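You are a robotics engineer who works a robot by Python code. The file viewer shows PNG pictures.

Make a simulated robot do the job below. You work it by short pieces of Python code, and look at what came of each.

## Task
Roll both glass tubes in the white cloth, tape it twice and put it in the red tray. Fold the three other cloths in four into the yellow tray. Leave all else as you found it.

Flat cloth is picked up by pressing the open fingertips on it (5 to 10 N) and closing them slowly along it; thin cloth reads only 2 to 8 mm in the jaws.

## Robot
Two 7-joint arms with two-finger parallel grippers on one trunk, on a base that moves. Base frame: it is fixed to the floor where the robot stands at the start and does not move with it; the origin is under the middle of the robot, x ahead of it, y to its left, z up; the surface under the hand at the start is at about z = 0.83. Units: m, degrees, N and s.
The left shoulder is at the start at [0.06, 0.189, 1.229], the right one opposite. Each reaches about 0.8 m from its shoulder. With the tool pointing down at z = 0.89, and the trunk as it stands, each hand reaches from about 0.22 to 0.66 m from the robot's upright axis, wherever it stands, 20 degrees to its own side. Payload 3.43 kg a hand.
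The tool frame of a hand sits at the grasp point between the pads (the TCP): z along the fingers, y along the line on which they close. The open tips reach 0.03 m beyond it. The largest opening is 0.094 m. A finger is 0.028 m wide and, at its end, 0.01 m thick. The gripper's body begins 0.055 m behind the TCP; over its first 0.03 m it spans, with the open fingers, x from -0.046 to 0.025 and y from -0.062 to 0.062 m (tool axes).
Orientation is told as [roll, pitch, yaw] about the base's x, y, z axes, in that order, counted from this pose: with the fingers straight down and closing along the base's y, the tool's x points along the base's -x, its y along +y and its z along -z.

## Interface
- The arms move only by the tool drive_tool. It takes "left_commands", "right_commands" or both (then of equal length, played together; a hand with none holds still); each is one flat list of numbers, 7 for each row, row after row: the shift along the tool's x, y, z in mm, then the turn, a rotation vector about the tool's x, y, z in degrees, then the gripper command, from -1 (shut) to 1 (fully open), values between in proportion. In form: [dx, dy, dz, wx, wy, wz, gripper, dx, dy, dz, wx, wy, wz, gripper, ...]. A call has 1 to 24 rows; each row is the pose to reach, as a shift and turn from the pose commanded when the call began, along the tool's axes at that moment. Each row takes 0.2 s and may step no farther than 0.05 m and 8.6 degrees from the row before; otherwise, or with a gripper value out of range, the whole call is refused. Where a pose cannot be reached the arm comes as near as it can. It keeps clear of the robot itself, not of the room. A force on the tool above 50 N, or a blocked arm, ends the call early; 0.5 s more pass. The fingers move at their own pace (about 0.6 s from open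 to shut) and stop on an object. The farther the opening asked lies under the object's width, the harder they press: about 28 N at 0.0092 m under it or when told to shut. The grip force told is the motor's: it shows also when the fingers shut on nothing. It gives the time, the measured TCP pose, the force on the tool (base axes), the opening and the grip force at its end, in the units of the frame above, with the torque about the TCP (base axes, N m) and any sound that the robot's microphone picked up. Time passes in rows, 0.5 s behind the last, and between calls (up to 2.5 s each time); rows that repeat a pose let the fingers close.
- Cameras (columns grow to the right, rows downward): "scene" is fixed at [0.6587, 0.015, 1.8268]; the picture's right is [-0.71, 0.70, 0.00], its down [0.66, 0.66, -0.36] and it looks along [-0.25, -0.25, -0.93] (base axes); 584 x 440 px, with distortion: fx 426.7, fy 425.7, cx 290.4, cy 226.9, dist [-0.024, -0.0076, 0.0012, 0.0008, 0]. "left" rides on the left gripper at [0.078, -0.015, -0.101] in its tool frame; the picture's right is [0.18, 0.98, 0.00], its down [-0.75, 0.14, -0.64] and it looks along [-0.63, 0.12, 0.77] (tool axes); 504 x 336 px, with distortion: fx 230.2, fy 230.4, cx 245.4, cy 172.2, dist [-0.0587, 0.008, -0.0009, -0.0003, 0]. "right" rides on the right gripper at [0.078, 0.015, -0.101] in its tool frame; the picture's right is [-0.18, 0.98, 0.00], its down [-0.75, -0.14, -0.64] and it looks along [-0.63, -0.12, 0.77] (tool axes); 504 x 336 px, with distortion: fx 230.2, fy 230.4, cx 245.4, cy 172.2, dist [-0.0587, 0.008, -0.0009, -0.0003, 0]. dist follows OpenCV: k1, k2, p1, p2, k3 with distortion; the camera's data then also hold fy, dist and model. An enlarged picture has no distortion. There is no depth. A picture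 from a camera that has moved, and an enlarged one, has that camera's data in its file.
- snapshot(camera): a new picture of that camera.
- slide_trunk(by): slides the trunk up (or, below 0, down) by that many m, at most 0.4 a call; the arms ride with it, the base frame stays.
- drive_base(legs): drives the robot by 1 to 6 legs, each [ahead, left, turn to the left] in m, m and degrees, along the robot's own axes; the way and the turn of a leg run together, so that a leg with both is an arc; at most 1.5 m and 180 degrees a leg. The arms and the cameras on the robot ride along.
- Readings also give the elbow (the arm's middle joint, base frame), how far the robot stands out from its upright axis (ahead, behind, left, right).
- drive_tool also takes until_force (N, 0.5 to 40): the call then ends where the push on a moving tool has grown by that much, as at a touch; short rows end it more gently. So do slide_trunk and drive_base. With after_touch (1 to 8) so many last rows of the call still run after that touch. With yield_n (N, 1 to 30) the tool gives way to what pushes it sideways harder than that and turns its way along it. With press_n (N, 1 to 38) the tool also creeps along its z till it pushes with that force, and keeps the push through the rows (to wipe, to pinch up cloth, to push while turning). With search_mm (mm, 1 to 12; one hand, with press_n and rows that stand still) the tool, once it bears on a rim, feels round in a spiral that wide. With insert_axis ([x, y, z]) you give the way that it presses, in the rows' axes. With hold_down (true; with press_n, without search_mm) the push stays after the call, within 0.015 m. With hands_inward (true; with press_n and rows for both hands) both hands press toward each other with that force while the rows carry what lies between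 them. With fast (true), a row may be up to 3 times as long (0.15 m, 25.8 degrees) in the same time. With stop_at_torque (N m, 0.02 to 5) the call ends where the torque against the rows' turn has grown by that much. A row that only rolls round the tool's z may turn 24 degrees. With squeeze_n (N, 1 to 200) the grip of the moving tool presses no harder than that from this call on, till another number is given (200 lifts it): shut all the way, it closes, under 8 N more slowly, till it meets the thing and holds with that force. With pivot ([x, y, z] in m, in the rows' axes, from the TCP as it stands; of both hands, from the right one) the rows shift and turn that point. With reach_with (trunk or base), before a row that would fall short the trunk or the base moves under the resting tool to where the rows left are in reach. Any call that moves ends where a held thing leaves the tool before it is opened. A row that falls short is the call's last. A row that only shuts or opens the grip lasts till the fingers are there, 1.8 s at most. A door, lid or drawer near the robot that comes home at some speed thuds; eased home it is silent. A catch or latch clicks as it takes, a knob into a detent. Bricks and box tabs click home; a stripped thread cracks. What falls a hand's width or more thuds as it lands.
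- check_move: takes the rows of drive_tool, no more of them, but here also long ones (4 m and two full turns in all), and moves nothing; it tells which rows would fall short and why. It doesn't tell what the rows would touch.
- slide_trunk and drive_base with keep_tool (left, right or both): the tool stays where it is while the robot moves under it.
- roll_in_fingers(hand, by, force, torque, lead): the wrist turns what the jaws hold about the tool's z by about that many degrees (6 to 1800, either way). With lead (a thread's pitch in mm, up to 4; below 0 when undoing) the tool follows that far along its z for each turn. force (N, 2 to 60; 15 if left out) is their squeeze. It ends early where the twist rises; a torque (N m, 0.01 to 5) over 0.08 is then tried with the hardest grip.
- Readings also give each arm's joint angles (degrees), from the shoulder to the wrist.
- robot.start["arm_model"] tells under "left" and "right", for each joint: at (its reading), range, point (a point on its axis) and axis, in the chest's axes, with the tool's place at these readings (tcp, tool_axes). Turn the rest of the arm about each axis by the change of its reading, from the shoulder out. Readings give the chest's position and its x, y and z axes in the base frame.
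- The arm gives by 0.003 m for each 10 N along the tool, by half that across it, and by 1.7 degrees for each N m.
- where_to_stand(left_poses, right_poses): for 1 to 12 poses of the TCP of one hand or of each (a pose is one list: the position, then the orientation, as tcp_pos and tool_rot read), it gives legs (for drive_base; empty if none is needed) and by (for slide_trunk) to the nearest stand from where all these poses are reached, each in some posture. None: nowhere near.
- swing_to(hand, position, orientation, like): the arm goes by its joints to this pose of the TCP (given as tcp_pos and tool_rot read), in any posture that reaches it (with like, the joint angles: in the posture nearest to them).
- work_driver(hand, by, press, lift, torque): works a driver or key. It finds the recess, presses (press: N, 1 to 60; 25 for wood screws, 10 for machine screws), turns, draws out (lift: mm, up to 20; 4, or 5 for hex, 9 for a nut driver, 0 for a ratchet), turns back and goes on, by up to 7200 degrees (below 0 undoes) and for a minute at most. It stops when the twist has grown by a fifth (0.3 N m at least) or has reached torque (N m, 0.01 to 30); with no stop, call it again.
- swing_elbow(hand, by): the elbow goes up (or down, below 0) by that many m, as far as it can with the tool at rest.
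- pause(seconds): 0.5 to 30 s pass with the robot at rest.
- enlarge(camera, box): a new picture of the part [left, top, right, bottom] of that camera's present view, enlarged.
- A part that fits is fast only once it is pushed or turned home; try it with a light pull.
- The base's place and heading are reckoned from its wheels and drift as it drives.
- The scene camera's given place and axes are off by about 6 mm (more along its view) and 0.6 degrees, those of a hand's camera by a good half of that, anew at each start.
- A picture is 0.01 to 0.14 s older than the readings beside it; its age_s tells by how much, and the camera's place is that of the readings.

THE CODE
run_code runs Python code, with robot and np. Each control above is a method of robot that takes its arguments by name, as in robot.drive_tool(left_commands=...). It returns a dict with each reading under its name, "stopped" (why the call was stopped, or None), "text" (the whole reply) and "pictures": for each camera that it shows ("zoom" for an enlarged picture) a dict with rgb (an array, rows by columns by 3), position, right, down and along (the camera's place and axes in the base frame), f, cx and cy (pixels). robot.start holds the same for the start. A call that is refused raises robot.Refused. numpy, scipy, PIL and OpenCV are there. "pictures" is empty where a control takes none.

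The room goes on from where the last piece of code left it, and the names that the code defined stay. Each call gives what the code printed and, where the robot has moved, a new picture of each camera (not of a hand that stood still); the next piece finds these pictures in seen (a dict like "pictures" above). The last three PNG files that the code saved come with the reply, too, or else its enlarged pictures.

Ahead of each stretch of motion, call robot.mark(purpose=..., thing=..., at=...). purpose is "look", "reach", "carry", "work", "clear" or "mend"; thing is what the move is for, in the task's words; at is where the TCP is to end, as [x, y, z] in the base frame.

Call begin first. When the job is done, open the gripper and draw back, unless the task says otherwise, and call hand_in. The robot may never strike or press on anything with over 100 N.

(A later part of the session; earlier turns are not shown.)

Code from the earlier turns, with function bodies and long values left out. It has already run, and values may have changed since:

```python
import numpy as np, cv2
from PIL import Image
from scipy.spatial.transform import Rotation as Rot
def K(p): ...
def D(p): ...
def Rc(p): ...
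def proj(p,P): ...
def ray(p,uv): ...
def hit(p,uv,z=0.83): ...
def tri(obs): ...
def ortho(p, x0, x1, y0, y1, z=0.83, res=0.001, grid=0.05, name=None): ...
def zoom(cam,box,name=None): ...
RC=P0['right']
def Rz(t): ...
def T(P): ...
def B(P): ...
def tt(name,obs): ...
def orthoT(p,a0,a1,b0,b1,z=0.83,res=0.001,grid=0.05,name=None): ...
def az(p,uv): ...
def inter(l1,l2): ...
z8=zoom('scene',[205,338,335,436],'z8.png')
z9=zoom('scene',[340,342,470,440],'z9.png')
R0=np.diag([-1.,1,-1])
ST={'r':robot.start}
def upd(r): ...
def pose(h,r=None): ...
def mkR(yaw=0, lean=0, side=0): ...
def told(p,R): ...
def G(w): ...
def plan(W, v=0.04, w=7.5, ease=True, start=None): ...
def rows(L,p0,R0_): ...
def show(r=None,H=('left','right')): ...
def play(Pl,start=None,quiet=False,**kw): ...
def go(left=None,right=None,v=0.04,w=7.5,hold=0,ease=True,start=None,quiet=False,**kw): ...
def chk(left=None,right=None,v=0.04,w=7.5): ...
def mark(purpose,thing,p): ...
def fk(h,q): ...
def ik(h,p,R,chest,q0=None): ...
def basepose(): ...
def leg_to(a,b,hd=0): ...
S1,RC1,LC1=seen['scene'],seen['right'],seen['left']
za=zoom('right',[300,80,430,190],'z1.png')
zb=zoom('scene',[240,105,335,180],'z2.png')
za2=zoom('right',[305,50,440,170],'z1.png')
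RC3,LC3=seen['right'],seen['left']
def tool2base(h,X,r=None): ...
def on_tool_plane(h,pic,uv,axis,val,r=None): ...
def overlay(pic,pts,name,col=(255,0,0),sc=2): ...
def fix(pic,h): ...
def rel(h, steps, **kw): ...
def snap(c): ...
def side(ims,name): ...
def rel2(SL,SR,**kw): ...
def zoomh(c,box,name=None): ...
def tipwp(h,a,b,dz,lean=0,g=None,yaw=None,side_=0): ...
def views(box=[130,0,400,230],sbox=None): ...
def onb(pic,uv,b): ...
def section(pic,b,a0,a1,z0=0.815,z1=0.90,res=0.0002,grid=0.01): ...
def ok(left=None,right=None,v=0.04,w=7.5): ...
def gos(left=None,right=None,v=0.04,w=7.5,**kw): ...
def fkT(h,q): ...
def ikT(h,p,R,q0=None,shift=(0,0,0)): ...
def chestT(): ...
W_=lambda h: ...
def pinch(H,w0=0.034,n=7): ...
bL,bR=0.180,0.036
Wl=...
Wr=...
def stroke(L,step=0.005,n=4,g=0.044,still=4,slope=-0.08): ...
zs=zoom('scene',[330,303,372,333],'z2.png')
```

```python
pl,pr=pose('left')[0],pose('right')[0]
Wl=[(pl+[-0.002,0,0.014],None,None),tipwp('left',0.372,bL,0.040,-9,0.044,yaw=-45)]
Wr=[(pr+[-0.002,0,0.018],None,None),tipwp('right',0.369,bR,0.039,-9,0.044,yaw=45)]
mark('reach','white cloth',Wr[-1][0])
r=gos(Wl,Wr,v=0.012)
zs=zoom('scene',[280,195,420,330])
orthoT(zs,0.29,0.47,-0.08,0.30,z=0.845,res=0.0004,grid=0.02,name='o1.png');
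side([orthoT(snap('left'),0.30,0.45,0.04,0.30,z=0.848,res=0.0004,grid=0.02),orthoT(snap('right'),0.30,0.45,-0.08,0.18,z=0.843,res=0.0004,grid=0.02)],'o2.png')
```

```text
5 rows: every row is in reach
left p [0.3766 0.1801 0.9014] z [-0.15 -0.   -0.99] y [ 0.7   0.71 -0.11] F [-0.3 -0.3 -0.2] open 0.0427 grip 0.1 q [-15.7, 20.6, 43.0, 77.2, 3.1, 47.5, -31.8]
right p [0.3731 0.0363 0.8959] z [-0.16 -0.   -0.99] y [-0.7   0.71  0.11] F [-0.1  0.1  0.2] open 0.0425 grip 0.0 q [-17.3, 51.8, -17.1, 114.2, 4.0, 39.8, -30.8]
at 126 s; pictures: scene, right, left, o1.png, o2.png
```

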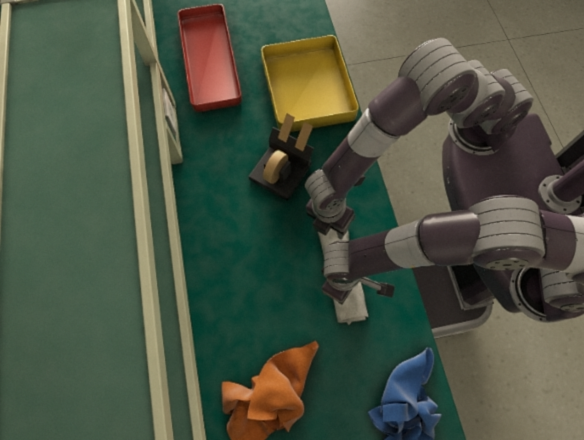

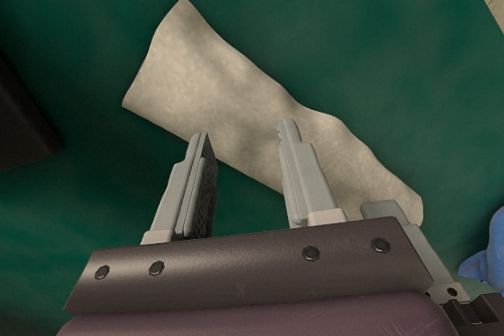

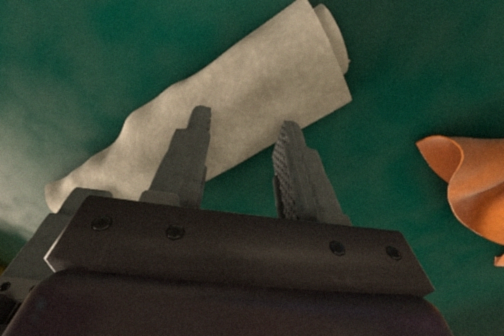

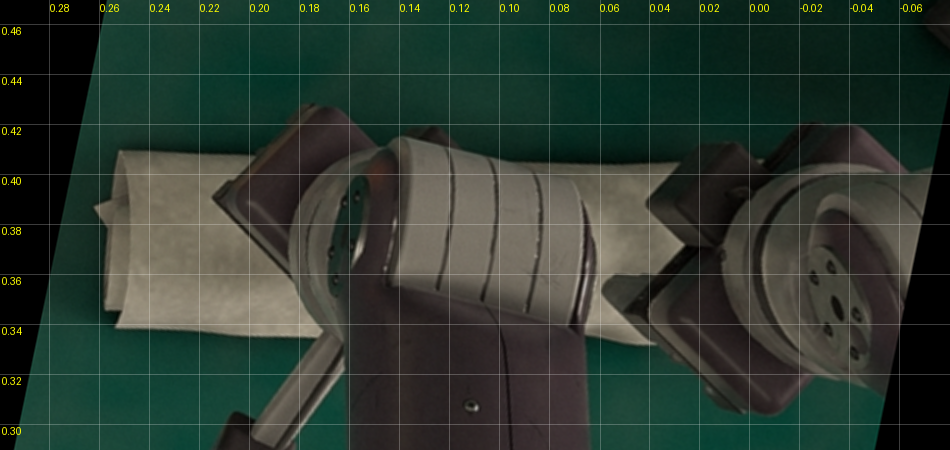

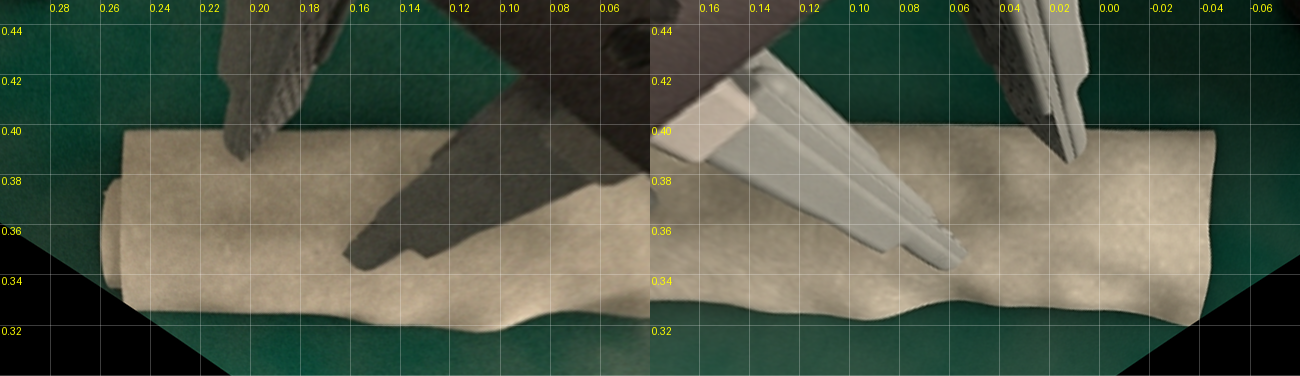

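```python
go([tipwp('left',0.361,bL,0.031,-9,0.044,yaw=-45)],[tipwp('right',0.360,bR,0.029,-9,0.044,yaw=45)],v=0.012,quiet=True)
mark('work','white cloth',pose('right')[0]+[0.085,0,-0.012])
r=stroke(0.085,still=3)
zs=zoom('scene',[270,195,410,335])
orthoT(zs,0.31,0.49,-0.08,0.30,z=0.845,res=0.0004,grid=0.02,name='o1.png');
zs=zoom('scene',[305,295,365,340],'z2.png')
```

```text
left p [0.4491 0.1804 0.8769] z [-0.16  0.   -0.99] y [ 0.7   0.71 -0.11] F [-0.3 -0.1 -0.2] open 0.0427 grip 0.1 q [-13.3, 39.1, 34.0, 59.9, 2.5, 56.0, -33.5]
right p [0.4479 0.0359 0.8679] z [-0.15  0.   -0.99] y [-0.7   0.71  0.11] F [-0.1 -0.1  0.2] open 0.0425 grip 0.1 q [-14.5, 64.5, -18.0, 93.3, 3.3, 48.6, -32.8]
[]
at 132 s; pictures: scene, right, left, o1.png, z2.png
```

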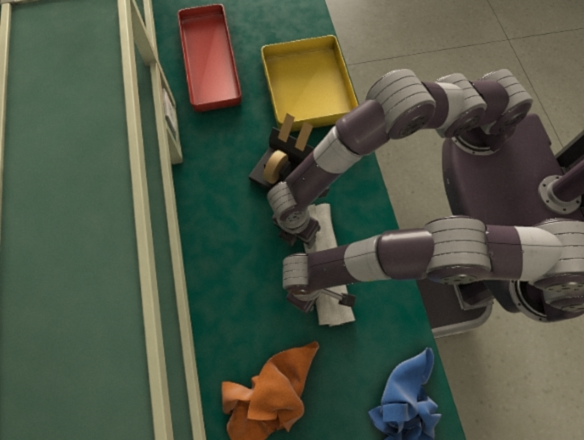

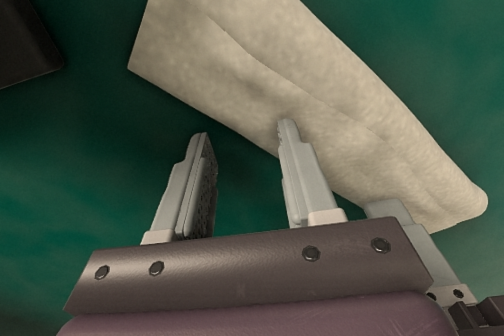

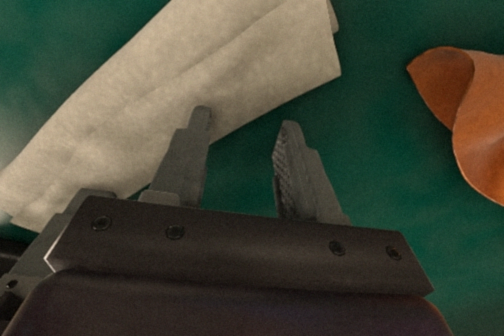

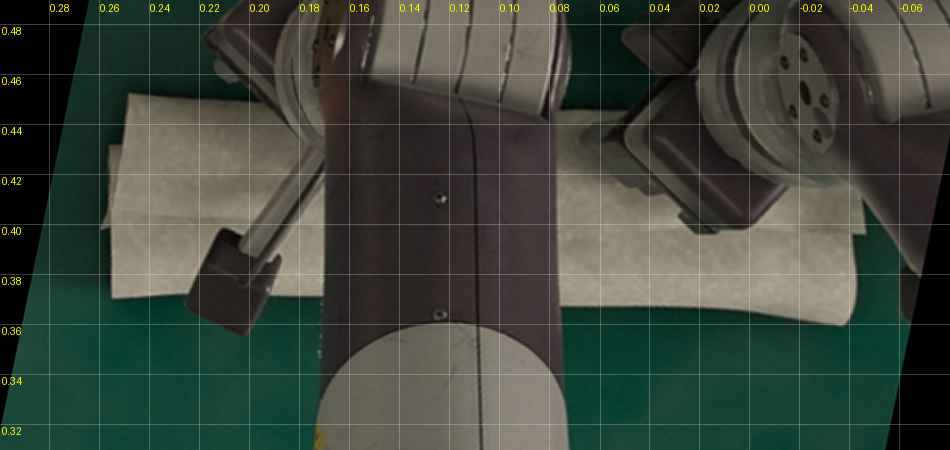

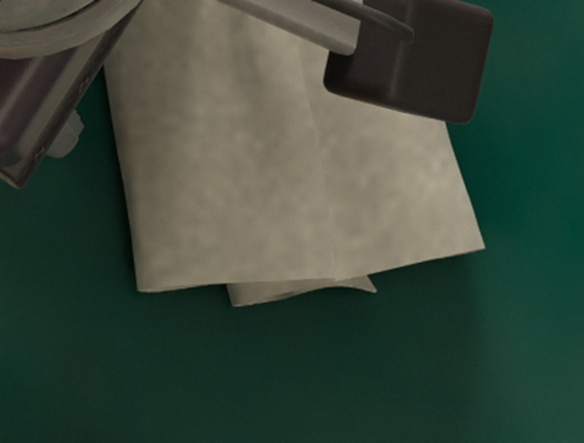

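```python
pl,pr=pose('left')[0],pose('right')[0]
Rv=mkR(-90,0,-33)
Wl=[(pl+[0,0,0.035],None,None),([0.42,0.27,0.92],mkR(-72,-3,-15),0.055),([0.40,0.335,0.885],Rv,0.06)]
Wr=[(pr+[0,0,0.04],None,None),([0.425,-0.02,0.95],mkR(72,-3),0.055),([0.405,-0.045,0.97],mkR(90,0),0.06)]
mark('look','white cloth',Wl[-1][0])
r=gos(Wl,Wr,v=[0.02,0.03,0.025])
zs=zoom('scene',[270,195,410,335])
orthoT(zs,0.31,0.49,-0.08,0.30,z=0.845,res=0.0004,grid=0.02,name='o1.png');
zl=zoomh('left',[185,95,305,200]); zr=zoomh('right',[160,60,340,230])
side([Image.fromarray(zl['rgb']).resize((756,498),Image.LANCZOS),Image.fromarray(zr['rgb']).resize((756,498),Image.LANCZOS)],'z1.png')
```

```text
11 rows: every row is in reach
left p [0.3994 0.3352 0.8851] z [ 0.   -0.55 -0.84] y [1. 0. 0.] F [-0.1 -0.1 -0.1] open 0.0605 grip 0.1 q [21.8, 37.4, 24.3, 88.3, 40.7, 51.2, -143.8]
right p [ 0.4048 -0.0449  0.9704] z [-0. -0. -1.] y [-1. -0.  0.] F [-0.1  0.   0.1] open 0.059 grip 0.1 q [-6.0, 43.0, -23.9, 120.0, -0.1, 41.0, -84.0]
at 135 s; pictures: scene, right, left, o1.png, z1.png
```

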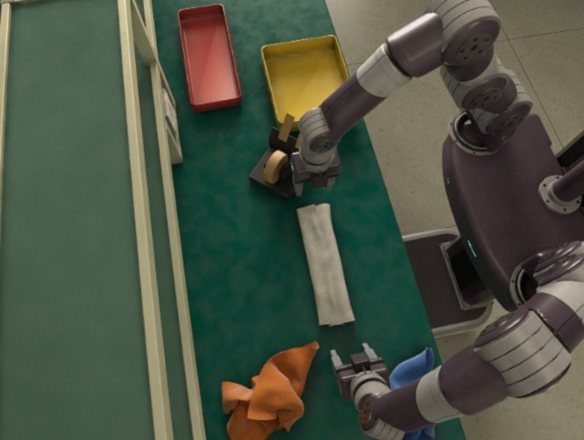

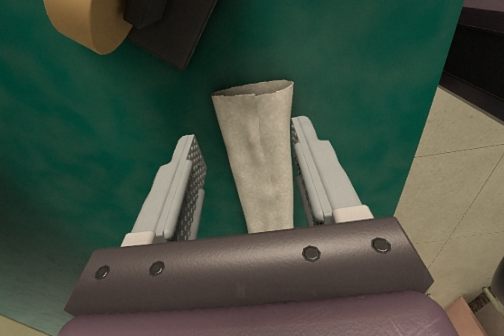

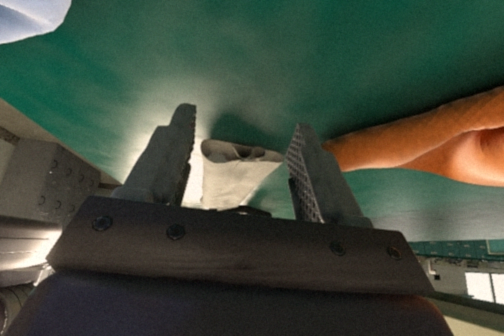

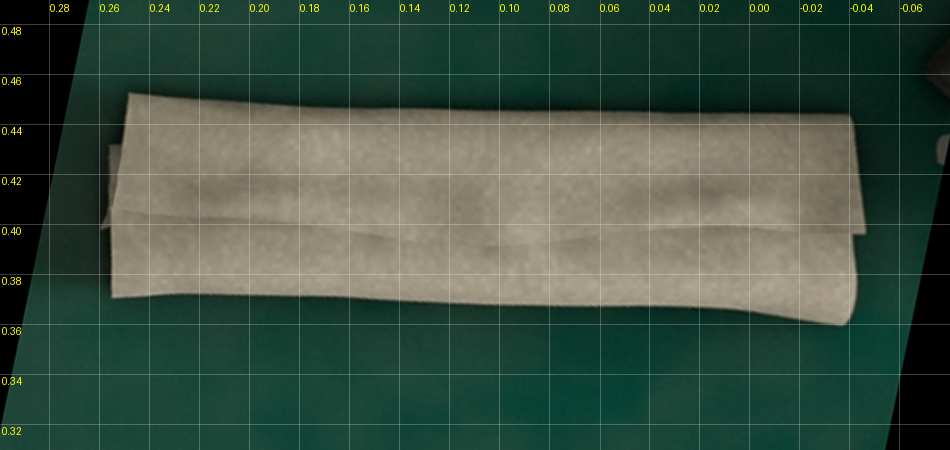

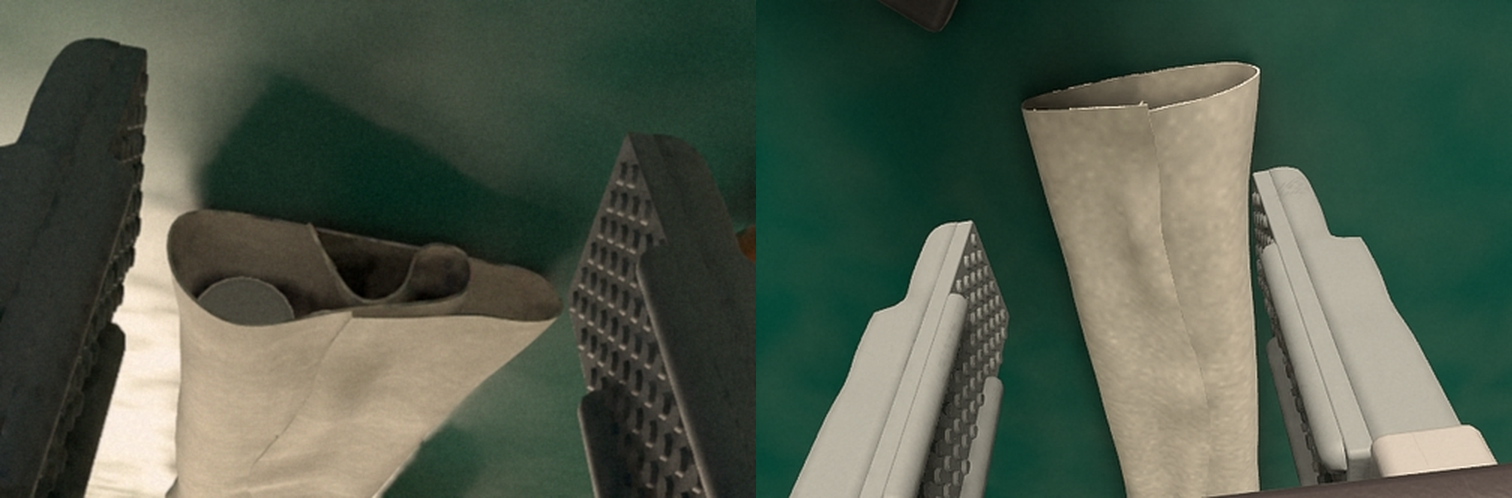

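```python
acc=[]
for i in range(4):
    zl=zoomh('left',[198,125,288,180]); acc.append(zl['rgb'].astype(float))
zl['rgb']=np.clip((np.mean(acc,0)/255)**0.6*300,0,255).astype(np.uint8)
I1=section(zl,0.255,0.35,0.46,0.82,0.885,res=0.0001); I2=section(zl,0.215,0.35,0.46,0.82,0.885,res=0.0001)
I1.save('o1.png'); I2.save('o2.png')
```

```text
at 135 s; pictures: o1.png, o2.png
```

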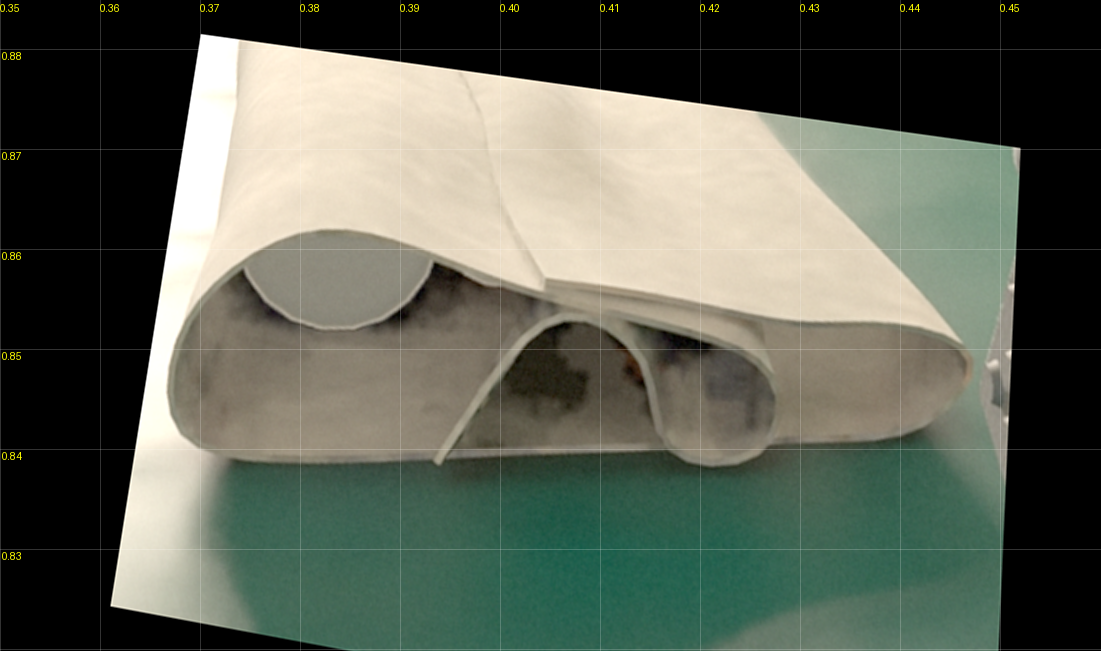

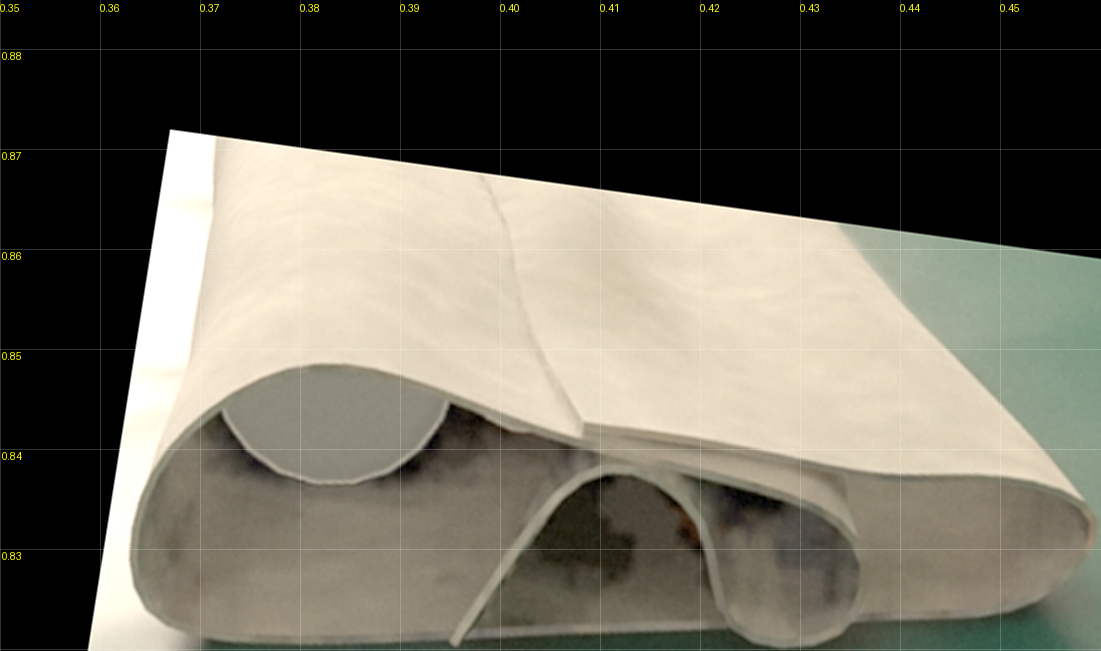

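```python
ZT={'left':0.8345,'right':0.827}
bL,bR=0.175,0.040
Wl=[([0.40,0.29,0.925],mkR(-90,0,-18),0.08),tipwp('left',0.4055,bL+0.01,0.055,0,0.094),tipwp('left',0.4055,bL,0.035,0,0.094),tipwp('left',0.4055,bL,0.003,0,0.094)]
Wr=[([0.403,-0.01,0.95],None,0.08),tipwp('right',0.401,bR-0.005,0.06,0,0.094),tipwp('right',0.401,bR,0.035,0,0.094),tipwp('right',0.401,bR,0.003,0,0.094)]
mark('mend','white cloth',Wr[-1][0])
r=gos(Wl,Wr,v=[0.025,0.03,0.02,0.012])
ws=np.linspace(0.094,0.052,9)[1:]
def sq(final): return [([ -final*min(1,max(0,(0.080-w)/0.028)),0,0.006*max(0,(0.080-w)/0.028)],w) for w in ws]
r=rel2(sq(0.0115),sq(0.013),squeeze_n=8)
zs=zoom('scene',[270,195,410,335])
orthoT(zs,0.31,0.49,-0.08,0.30,z=0.845,res=0.0004,grid=0.02,name='o1.png');
views([130,0,400,200]);
```

```text
12 rows: every row is in reach
left p [0.4055 0.175  0.8672] z [-0.01  0.   -1.  ] y [ 1.   -0.   -0.01] F [-0.3 -0.3  0. ] open 0.0935 grip 0.1 q [-16.4, 35.9, 21.4, 92.3, -0.1, 30.6, -73.6]
right p [0.4014 0.0403 0.8596] z [ 0. -0. -1.] y [-1. -0. -0.] F [-0.2 -0.1  0.3] open 0.0939 grip 0.1 q [-18.1, 56.3, -17.0, 114.6, -0.6, 25.9, -71.3]
left p [0.394  0.175  0.8735] z [-0. -0. -1.] y [ 1. -0. -0.] F [-0.3 -0.3  0. ] open 0.0576 grip 0.1 q [-16.9, 33.3, 22.2, 95.2, 0.1, 29.3, -73.4]
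right p [0.3887 0.04   0.8656] z [ 0. -0. -1.] y [-1. -0. -0.] F [0.2 0.  0. ] open 0.0581 grip 0.0 q [-18.7, 53.9, -16.4, 117.7, -0.8, 24.6, -70.6]
at 141 s; pictures: scene, right, left, o1.png, z1.png
```

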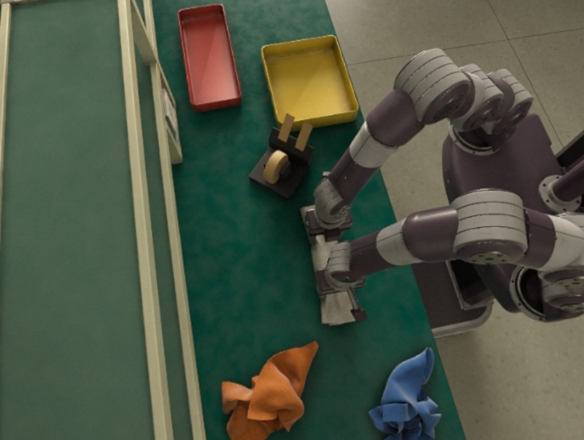

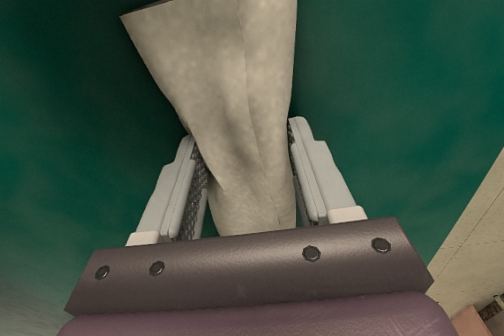

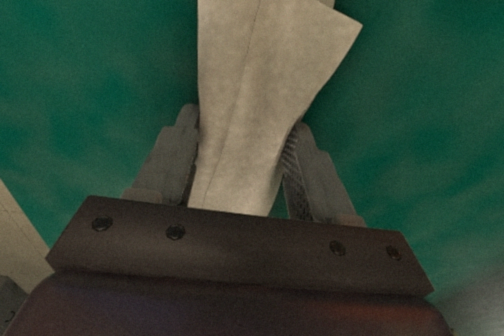

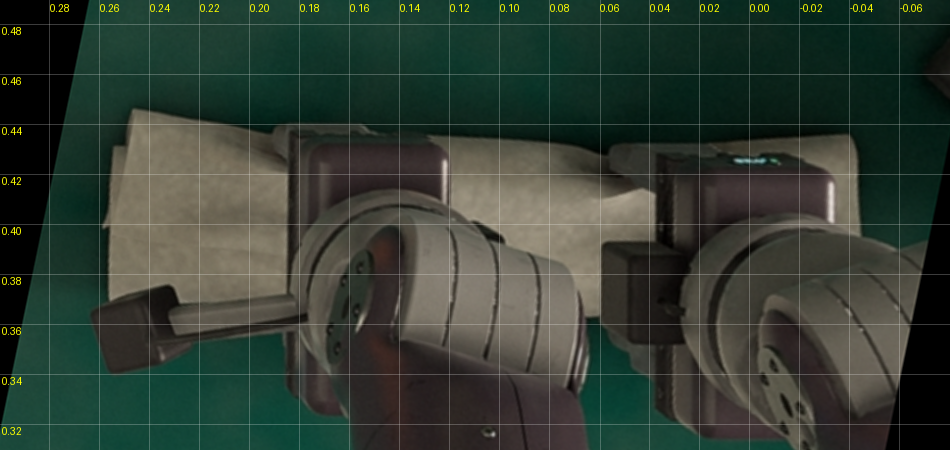

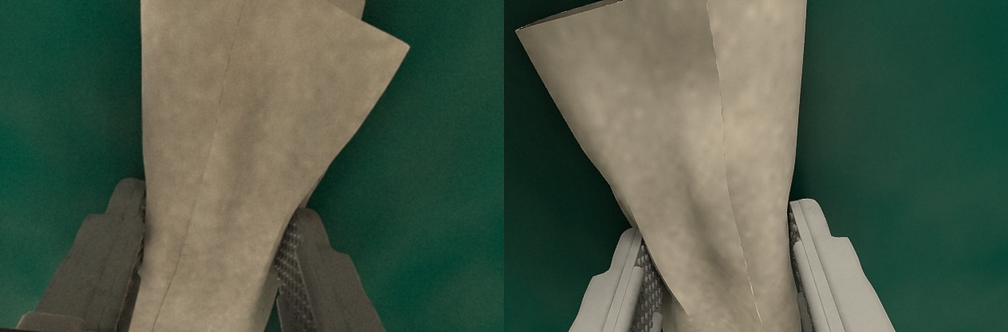

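```python
st=[([-0.001,0,0.001],0.051),([-0.003,0,0.002],0.047),([-0.0045,0,0.002],0.043),([-0.0045,0,0.002],0.043)]
r=rel2(st,st,squeeze_n=6)
side([orthoT(snap('left'),0.33,0.47,0.04,0.30,z=0.858,res=0.0004,grid=0.02),orthoT(snap('right'),0.33,0.47,-0.08,0.18,z=0.85,res=0.0004,grid=0.02)],'o2.png')
views([130,0,400,240]);
```

```text
left p [0.3896 0.1747 0.8752] z [-0.    0.01 -1.  ] y [ 1. -0. -0.] F [-0.7 -0.2  0.2] open 0.0429 grip 0.5 q [-17.2, 32.6, 22.4, 95.9, -0.5, 29.3, -72.5]
right p [0.3845 0.0397 0.8682] z [ 0. -0. -1.] y [-1.  0. -0.] F [0.4 0.4 0.5] open 0.0416 grip 2.2 q [-18.7, 53.0, -16.2, 118.7, -0.2, 24.2, -70.9]
at 142 s; pictures: scene, right, left, o2.png, z1.png
```

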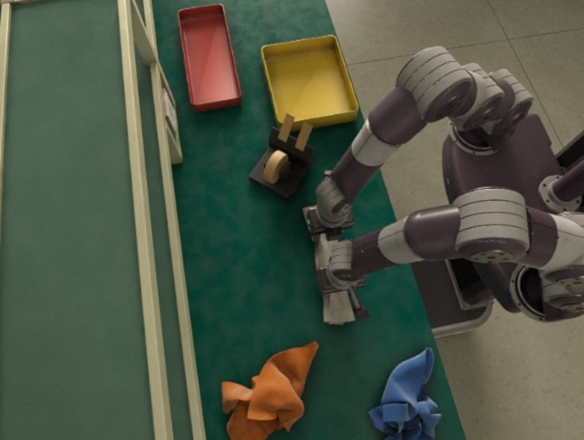

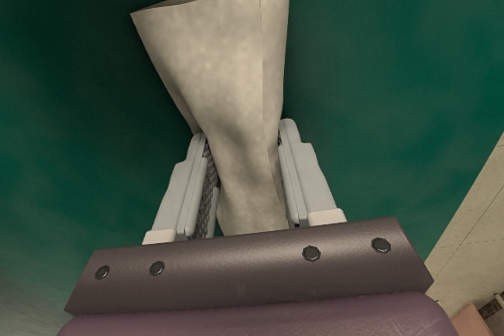

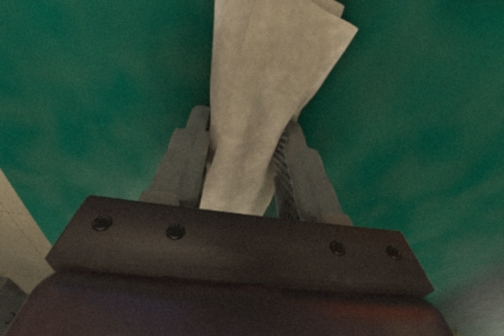

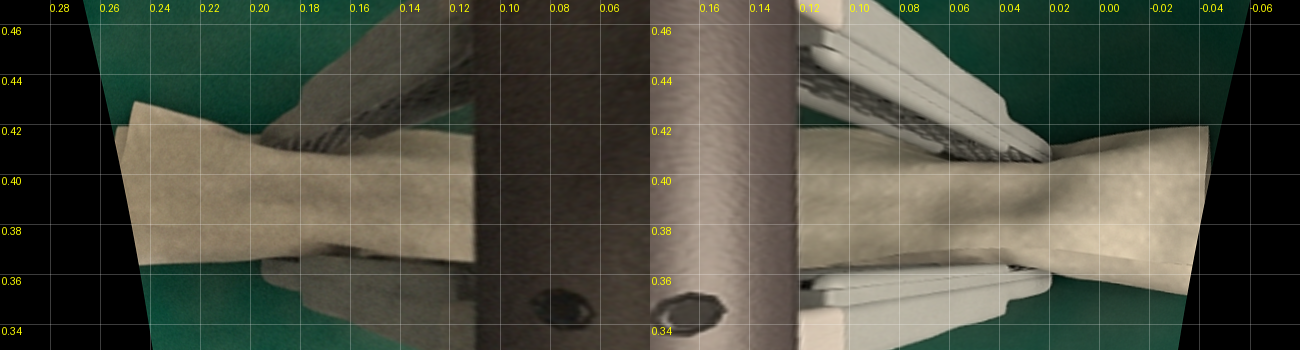

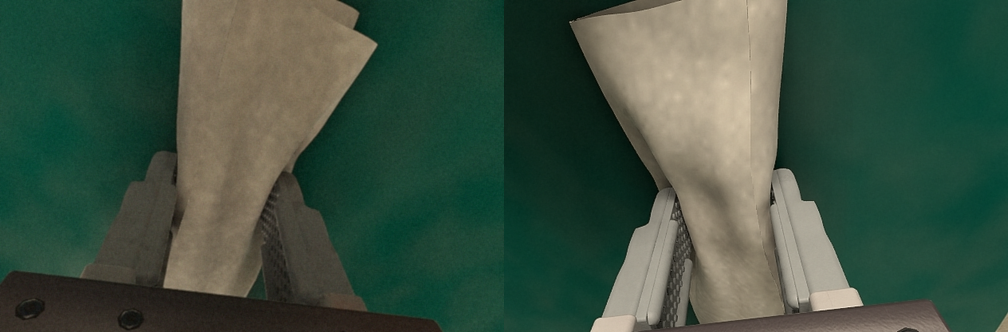

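```python
pl,pr=pose('left')[0],pose('right')[0]
mark('clear','white cloth',pr+[0,0,0.035])
r=rel2([([0,0,0],0.054)],[([0,0,0],0.054)],squeeze_n=200)
Wl=[(pl+[0,0,0.028],None,0.054),tipwp('left',0.374,bL,0.046,0,0.008)]
Wr=[(pr+[0,0,0.028],None,0.054),tipwp('right',0.369,bR,0.046,0,0.008)]
r=gos(Wl,Wr,v=0.012,hold=1)
side([orthoT(snap('left'),0.33,0.47,0.04,0.30,z=0.852,res=0.0004,grid=0.02),orthoT(snap('right'),0.33,0.47,-0.08,0.18,z=0.845,res=0.0004,grid=0.02)],'o2.png')
zs=zoom('scene',[270,195,410,335])
orthoT(zs,0.31,0.49,-0.08,0.30,z=0.845,res=0.0004,grid=0.02,name='o1.png');
```

```text
left p [0.3895 0.1748 0.8754] z [-0.01  0.01 -1.  ] y [ 1.   -0.   -0.01] F [-0.3 -0.2 -0.2] open 0.0539 grip 0.1 q [-17.2, 32.6, 22.3, 95.9, -0.4, 29.4, -72.6]
right p [0.3841 0.0404 0.8675] z [ 0. -0. -1.] y [-1.  0. -0.] F [-0.2 -0.   0.3] open 0.0515 grip 0.0 q [-18.8, 53.1, -16.1, 118.6, -0.3, 24.3, -70.8]
5 rows: every row is in reach
left p [0.3746 0.1748 0.9104] z [ 0.  0. -1.] y [ 1. -0.  0.] F [-0.2 -0.5  0.1] open 0.0086 grip 0.1 q [-17.8, 25.9, 21.7, 100.6, -0.3, 31.8, -72.1]
right p [0.369  0.0399 0.9031] z [ 0. -0. -1.] y [-1.  0. -0.] F [ 0.1 -0.1  0.2] open 0.0079 grip 0.0 q [-19.4, 46.5, -16.4, 122.7, -0.1, 27.1, -70.2]
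at 144 s; pictures: scene, right, left, o2.png, o1.png
```

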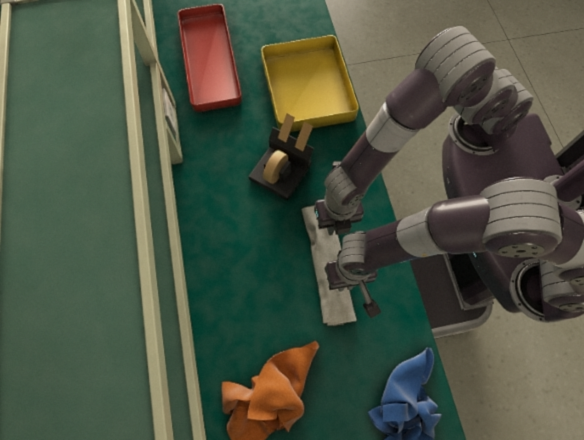

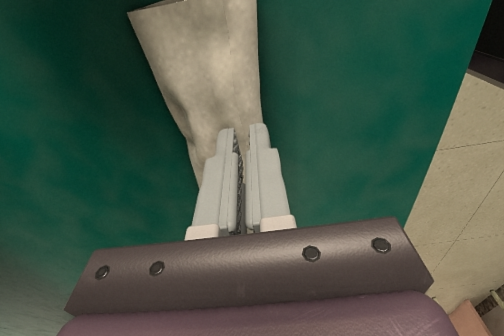

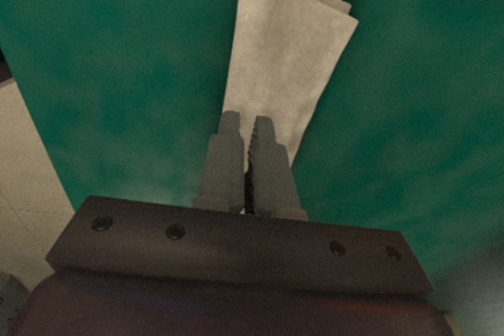

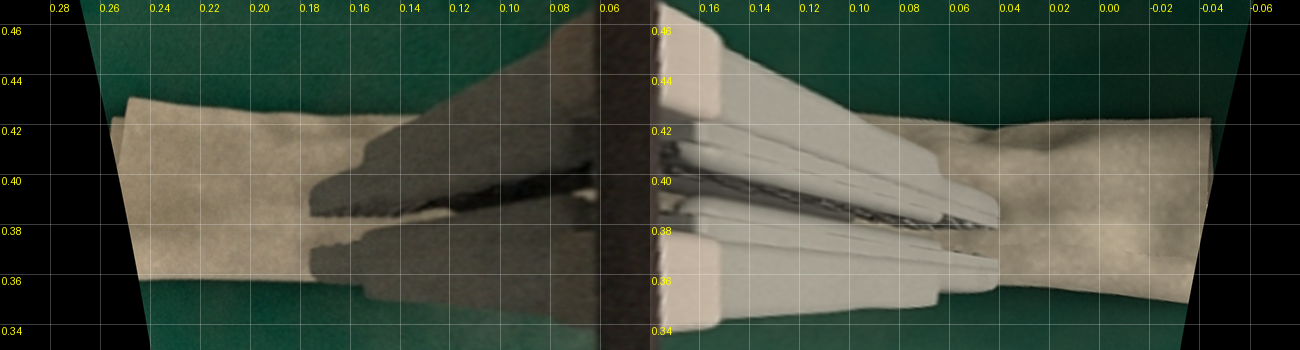

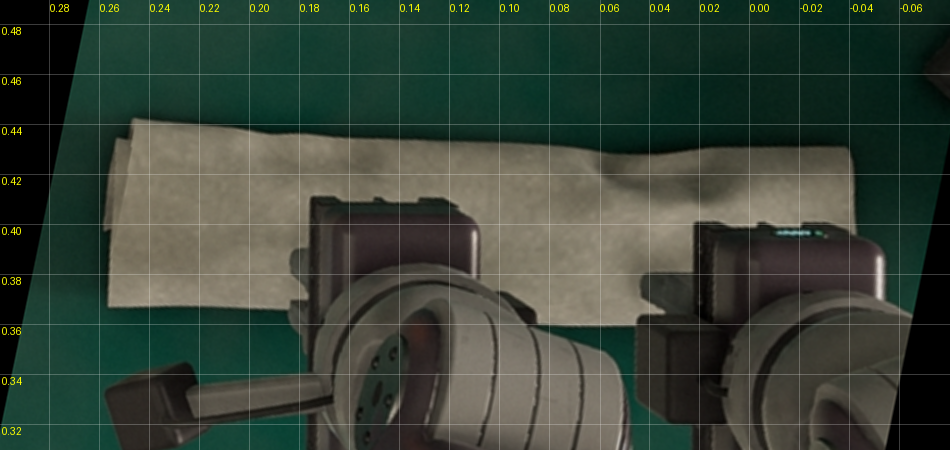

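```python
qL=ST['r']['left_joint angles']
CAM={'left':np.array([0.078,-0.015,-0.101]),'right':np.array([0.078,0.015,-0.101])}
for sd,ln,yw,cb,cz in [(-45,0,-90,0.42,0.885),(-45,15,-90,0.42,0.885),(-45,25,-90,0.42,0.885),(-50,25,-90,0.41,0.88),(-50,35,-90,0.41,0.88),(-42,20,-90,0.45,0.895)]:
    R=(Rot.from_euler('y',-ln,degrees=True)*Rot.from_euler('x',sd,degrees=True)*Rot.from_euler('z',yw,degrees=True)).as_matrix()@R0
    p=np.array([0.415,cb,cz])-R@CAM['left']
    pts=np.array([[x,y,z] for x in(-0.014,0.014) for y in(-0.04,0.04) for z in(0.03,)]+[[x,y,z] for x in(-0.046,0.025) for y in(-0.062,0.062) for z in(-0.055,-0.085)])@R.T+p
    print(sd,ln,p.round(3),ikT('left',p,R,[20,37,24,88,45,50,-140]),'lowest',pts[pts[:,2].argmin()].round(3),'body low',pts[4:][pts[4:,2].argmin()].round(3))
tt('blue top',[(z9,(300,280)),(LC1,(432,60))]); tt('orange fold',[(z8,(325,322)),(LC3,(437,62))]);
```

```text
-45 0 [0.43  0.293 0.869] (array([  18.,   63.,  -12.,  105.,   54.,   53., -152.]), 12.2) lowest [0.39  0.282 0.838] body low [0.368 0.35  0.89 ]
-45 15 [0.434 0.293 0.873] (array([  20.,   44.,   23.,   89.,   64.,   53., -170.]), 2.3) lowest [0.403 0.282 0.833] body low [0.368 0.35  0.878]
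-45 25 [0.435 0.293 0.877] (array([  20.,   18.,   70.,   58.,   66.,   53., -170.]), 11.6) lowest [0.412 0.282 0.831] body low [0.37 0.35 0.87]
-50 25 [0.431 0.282 0.882] (array([  19.,   18.,   68.,   62.,   67.,   53., -170.]), 23.8) lowest [0.407 0.269 0.838] body low [0.368 0.341 0.87 ]
-50 35 [0.43  0.282 0.884] (array([  19.,    5.,   93.,   42.,   68.,   53., -170.]), 32.7) lowest [0.415 0.269 0.837] body low [0.37  0.341 0.862]
-42 20 [0.437 0.324 0.879] (array([  24.,   32.,   45.,   74.,   61.,   53., -170.]), 3.7) lowest [0.41  0.315 0.835] body low [0.37 0.38 0.88]
blue top [0.315  0.4487 0.8885] [array([5.8, 1.3]), array([-2.2,  1.6])]
orange fold [0.583  0.4115 0.7817] [array([ 0.4, 10.2]), array([-2.7,  3.4])]
at 144 s; pictures: none, as the robot has not moved
```

```python
for sd,ln,yw,cb,cz in [(-35,10,-90,0.55,0.912),(-35,15,-90,0.55,0.912),(-35,15,-80,0.55,0.912),(-36,15,-75,0.53,0.908),(-38,15,-75,0.50,0.905)]:
    R=(Rot.from_euler('y',-ln,degrees=True)*Rot.from_euler('x',sd,degrees=True)*Rot.from_euler('z',yw,degrees=True)).as_matrix()@R0
    p=np.array([0.412,cb,cz])-R@CAM['left']
    pts=np.array([[x,y,z] for x in(-0.014,0.014) for y in(-0.035,0.035) for z in(0.03,)]+[[x,y,z] for x in(-0.046,0.025) for y in(-0.062,0.062) for z in(-0.055,-0.085)])@R.T+p
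    X=R.T@(np.array([0.41,0.255,0.848])-p); o=CAM['left']; t=(0.0-o[0])/(X[0]-o[0]); t2=(0.025-o[0])/(X[0]-o[0]); t3=(-0.025-o[0])/(X[0]-o[0])
    print(sd,ln,yw,p.round(3),ikT('left',p,R,[20,37,24,88,45,50,-140]),'lowest',pts[pts[:,2].argmin()].round(3),'sight through jaws',(o+t2*(X-o)).round(3),(o+t*(X-o)).round(3),(o+t3*(X-o)).round(3))
```

```text
-35 10 -90 [0.433 0.428 0.877] (array([  32.,   62.,  -12.,   97.,   44.,   53., -158.]), 6.3) lowest [0.405 0.422 0.839] sight through jaws [ 0.025 -0.018 -0.044] [ 0.    -0.02  -0.017] [-0.025 -0.022  0.009]
-35 15 -90 [0.436 0.428 0.879] (array([  33.,   62.,  -12.,   98.,   48.,   53., -165.]), 1.4) lowest [0.411 0.422 0.839] sight through jaws [ 0.025 -0.02  -0.045] [ 0.    -0.022 -0.018] [-0.025 -0.024  0.008]
-35 15 -80 [0.45  0.431 0.881] (array([  33.,   63.,  -12.,   95.,   48.,   53., -153.]), 4.6) lowest [0.422 0.42  0.843] sight through jaws [ 0.025 -0.029 -0.043] [ 0.    -0.036 -0.015] [-0.025 -0.043  0.012]
-36 15 -75 [0.456 0.413 0.879] (array([  31.,   64.,  -12.,   95.,   49.,   53., -148.]), 3.6) lowest [0.427 0.399 0.843] sight through jaws [ 0.025 -0.035 -0.039] [ 0.    -0.044 -0.01 ] [-0.025 -0.053  0.02 ]
-38 15 -75 [0.455 0.382 0.88 ] (array([  28.,   63.,  -12.,   98.,   53.,   53., -149.]), 1.6) lowest [0.425 0.367 0.844] sight through jaws [ 0.025 -0.035 -0.032] [ 0.    -0.045 -0.   ] [-0.025 -0.054  0.032]
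at 144 s; pictures: none, as the robot has not moved
```

```python
eL,eR=T(hit(zb,[[205,130],[446,255]],0.908)); ex=(eR-eL)/np.linalg.norm(eR-eL); print(eL,eR,np.linalg.norm(eR-eL),ex)
hd=np.cross([0,0,1],ex); hd*=-np.sign(hd[0]); print('plan dir',hd,np.degrees(np.arctan2(hd[1],hd[0])))
for nm,pc in (('za',za),('za2',za2)):
    c=T(pc['position'])-eR; print(nm,np.degrees(np.arctan2(c[2],c@hd)))
def on_plane(pic,uv,p0,n):
    o=T(pic['position']); d=T(ray(pic,uv)); t=((p0-o)@n)/(d@n); return o+d*t[:,None]
UV=[[287,47],[336,72],[236,196],[284,220],[391,100],[441,124],[335,248],[384,272],[183,205],[417,330]]
for el in (55,60,65):
    sd_=hd*np.cos(np.radians(el))+np.array([0,0,np.sin(np.radians(el))]); nn=np.cross(ex,sd_)
    X=on_plane(zb,UV,eR,nn); L=np.c_[(X-eR)@ex,(X-eR)@sd_]
    print(el,L.round(4).tolist()); print('   in za2',proj(za2,B(X[4:8])).round(0).tolist(),' in RC',(proj(RC,B(X[2:8]))*2).round(0).tolist())
```

```text
[ 0.4621 -0.2498  0.908 ] [ 0.3738 -0.1679  0.908 ] 0.12041028891738018 [-0.733   0.6802  0.    ]
plan dir [-0.6802 -0.733   0.    ] -132.86276845205492
za 50.573684492168496
za2 55.35744042982225
55 [[-0.0963, 0.051], [-0.0723, 0.0509], [-0.0977, -0.0211], [-0.0734, -0.0206], [-0.0457, 0.0509], [-0.0219, 0.0514], [-0.0473, -0.0212], [-0.023, -0.0205], [-0.12, -0.037], [-0.0001, -0.0378]]
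   in za2 [[219.0, 159.0], [274.0, 104.0], [224.0, 156.0], [268.0, 112.0]]  in RC [[468.0, 19.0], [513.0, -7.0], [548.0, -180.0], [618.0, -225.0], [564.0, -33.0], [613.0, -61.0]]
60 [[-0.0946, 0.0532], [-0.0708, 0.0531], [-0.0984, -0.0222], [-0.074, -0.0217], [-0.0443, 0.0531], [-0.0206, 0.0537], [-0.0479, -0.0223], [-0.0235, -0.0215], [-0.1213, -0.0389], [-0.001, -0.0397]]
   in za2 [[232.0, 164.0], [288.0, 109.0], [220.0, 154.0], [264.0, 110.0]]  in RC [[466.0, 17.0], [511.0, -8.0], [556.0, -176.0], [628.0, -221.0], [561.0, -35.0], [611.0, -62.0]]
65 [[-0.0928, 0.056], [-0.0691, 0.056], [-0.0992, -0.0235], [-0.0747, -0.023], [-0.0428, 0.0559], [-0.0192, 0.0565], [-0.0486, -0.0236], [-0.0241, -0.0229], [-0.1227, -0.0414], [-0.002, -0.0423]]
   in za2 [[246.0, 170.0], [304.0, 115.0], [216.0, 152.0], [259.0, 108.0]]  in RC [[464.0, 15.0], [508.0, -10.0], [566.0, -171.0], [639.0, -216.0], [558.0, -37.0], [608.0, -64.0]]
at 144 s; pictures: none, as the robot has not moved
```

```python
el=55; SD=hd*np.cos(np.radians(el))+np.array([0,0,np.sin(np.radians(el))]); NN=np.cross(ex,SD); NN*=np.sign(NN[2])
Rv=(Rot.from_euler('y',-17,degrees=True)*Rot.from_euler('x',-35,degrees=True)*Rot.from_euler('z',-90,degrees=True)).as_matrix()@R0
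pv=np.array([0.412,0.52,0.916])-Rv@CAM['left']; print(pv)
Wl=[([0.39,0.25,0.925],mkR(-90,5,-12),0.04),([0.425,0.35,0.91],mkR(-95,12,-28),0.065),(pv,Rv,0.072)]
mark('look','white cloth',pv)
r=gos(left=Wl,v=0.03)
def avgzoom(h,box,n=4,gam=0.6):
    acc=[]
    for i in range(n):
        z=zoomh(h,box); acc.append(z['rgb'].astype(float))
    z['rgb']=np.clip((np.mean(acc,0)/255)**gam*290,0,255).astype(np.uint8); return z
u=proj(snap('left'),B([0.40,0.255,0.85])); print(u)
zl=avgzoom('left',[int(u[0]-42),int(u[1]-28),int(u[0]+42),int(u[1]+28)])
section(zl,0.255,0.345,0.455,0.82,0.885,res=0.0001).save('o1.png'); Image.fromarray(zl['rgb'][::-1,::-1]).resize((1008,664),Image.LANCZOS).save('z1.png')
```

```text
[0.4375 0.3982 0.8841]
10 rows: every row is in reach
left p [0.4355 0.3985 0.8827] z [ 0.24 -0.57 -0.78] y [0.96 0.   0.29] F [-0.1 -0.2 -0.5] open 0.0704 grip 0.0 q [30.8, 38.0, 31.9, 76.5, 50.8, 52.8, -164.8]
[190.4506 174.8158]
at 147 s; pictures: scene, left, o1.png, z1.png
```

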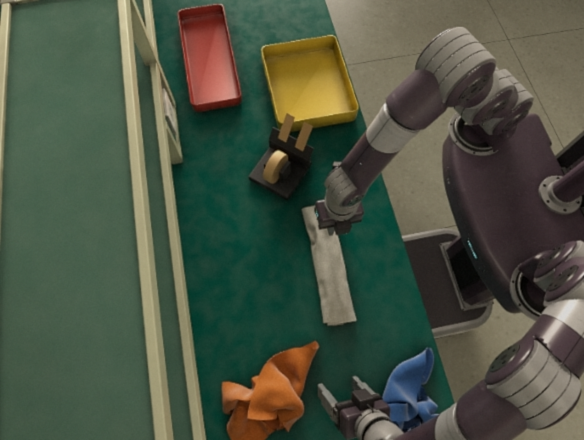

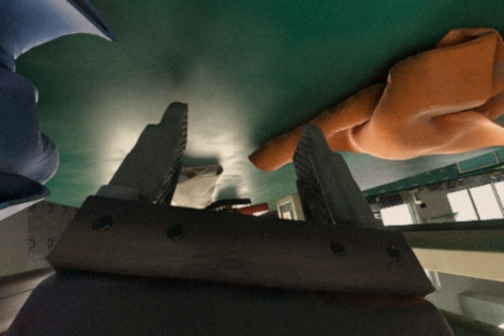

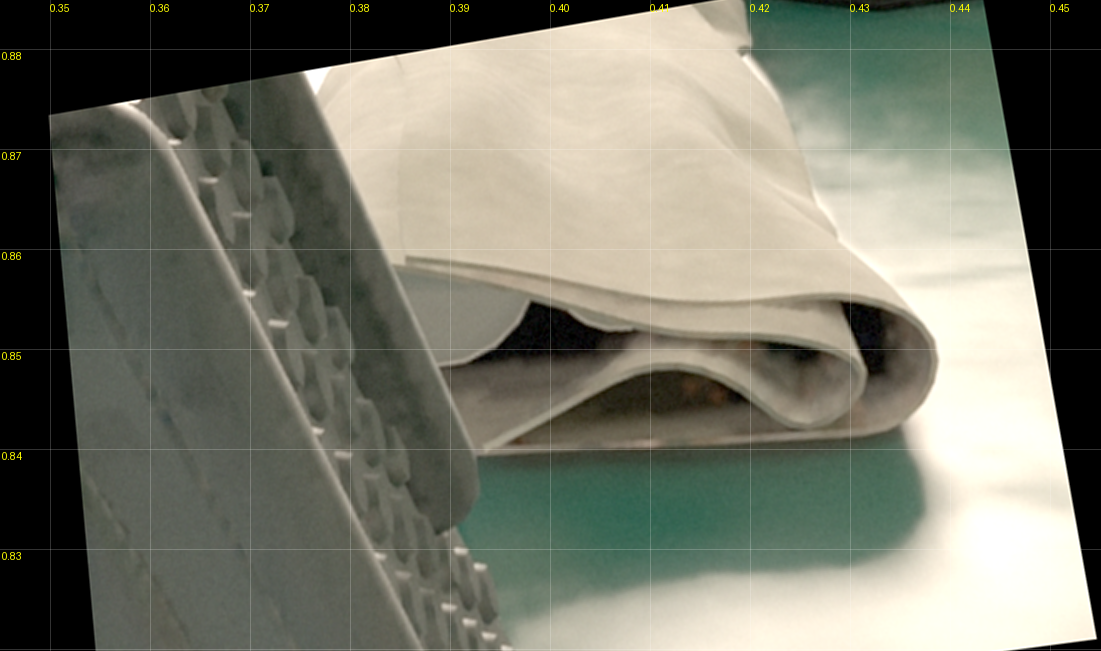

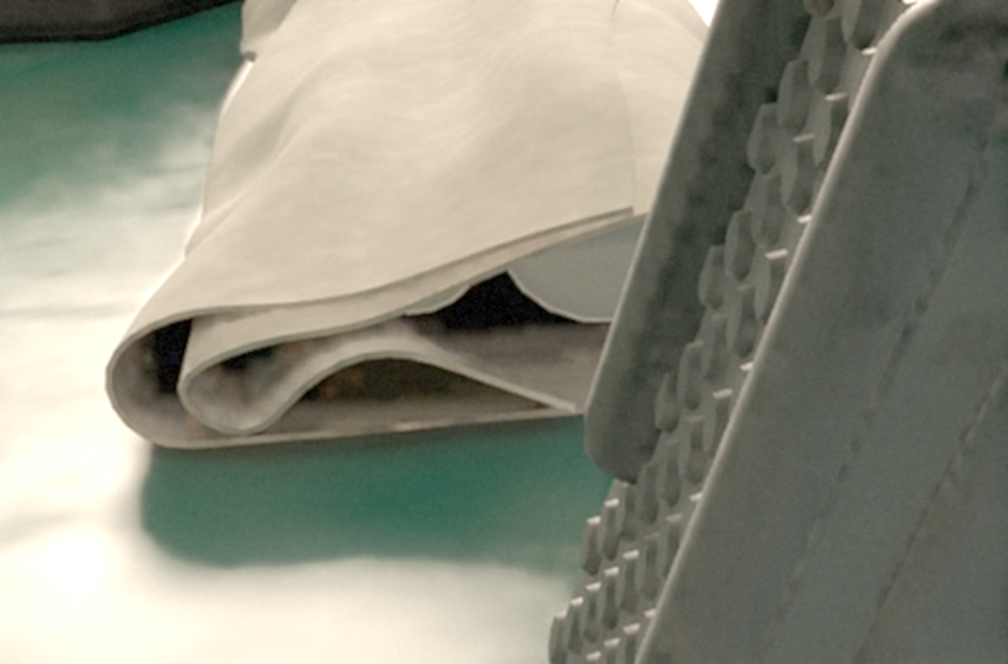

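```python
Wl=[([0.42,0.34,0.915],mkR(-95,12,-26),0.05),([0.38,0.23,0.92],mkR(-90,3,-8),0.02),tipwp('left',0.369,bL,0.045,0,0.008),tipwp('left',0.368,bL,0.032,0,0.008)]
Wr=[(None,None,None),(None,None,None),(None,None,None),tipwp('right',0.363,bR,0.032,0,0.008)]
mark('reach','white cloth',Wl[-1][0])
r=gos(Wl,Wr,v=[0.03,0.03,0.025,0.012])
mark('work','white cloth',Wl[-1][0]+[0.03,0,-0.005])
r=stroke(0.030,step=0.005,n=3.5,g=0.008,still=4,slope=0)
side([orthoT(snap('left'),0.33,0.47,0.04,0.30,z=0.852,res=0.0004,grid=0.02),orthoT(snap('right'),0.33,0.47,-0.08,0.18,z=0.845,res=0.0004,grid=0.02)],'o2.png')
zs=zoom('scene',[270,195,410,335])
orthoT(zs,0.31,0.49,-0.08,0.30,z=0.845,res=0.0004,grid=0.02,name='o1.png');
```

```text
11 rows: every row is in reach
left p [0.3686 0.1755 0.8976] z [ 0. -0. -1.] y [1. 0. 0.] F [-0.4 -0.1  0. ] open 0.009 grip 0.0 q [-17.9, 25.8, 24.0, 100.9, 0.0, 29.0, -72.1]
right p [0.3626 0.0389 0.8892] z [ 0.  0. -1.] y [-1.   -0.01  0.  ] F [-0.2  0.1  0.3] open 0.0079 grip 0.1 q [-19.6, 47.4, -15.3, 123.6, -0.2, 24.2, -70.5]
left p [0.3989 0.1749 0.8894] z [-0. -0. -1.] y [ 1. -0. -0.] F [-1.6 -0.2  4.3] open 0.0075 grip 0.7 q [-16.6, 31.7, 22.0, 93.9, 0.3, 32.4, -73.8]
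right p [0.3926 0.0393 0.8815] z [-0. -0. -1.] y [-1.   -0.01  0.  ] F [-1.  -0.2  3. ] open 0.0079 grip 0.1 q [-18.2, 51.8, -15.8, 116.3, -0.1, 27.8, -71.9]
[]
at 153 s; pictures: scene, right, left, o2.png, o1.png
```

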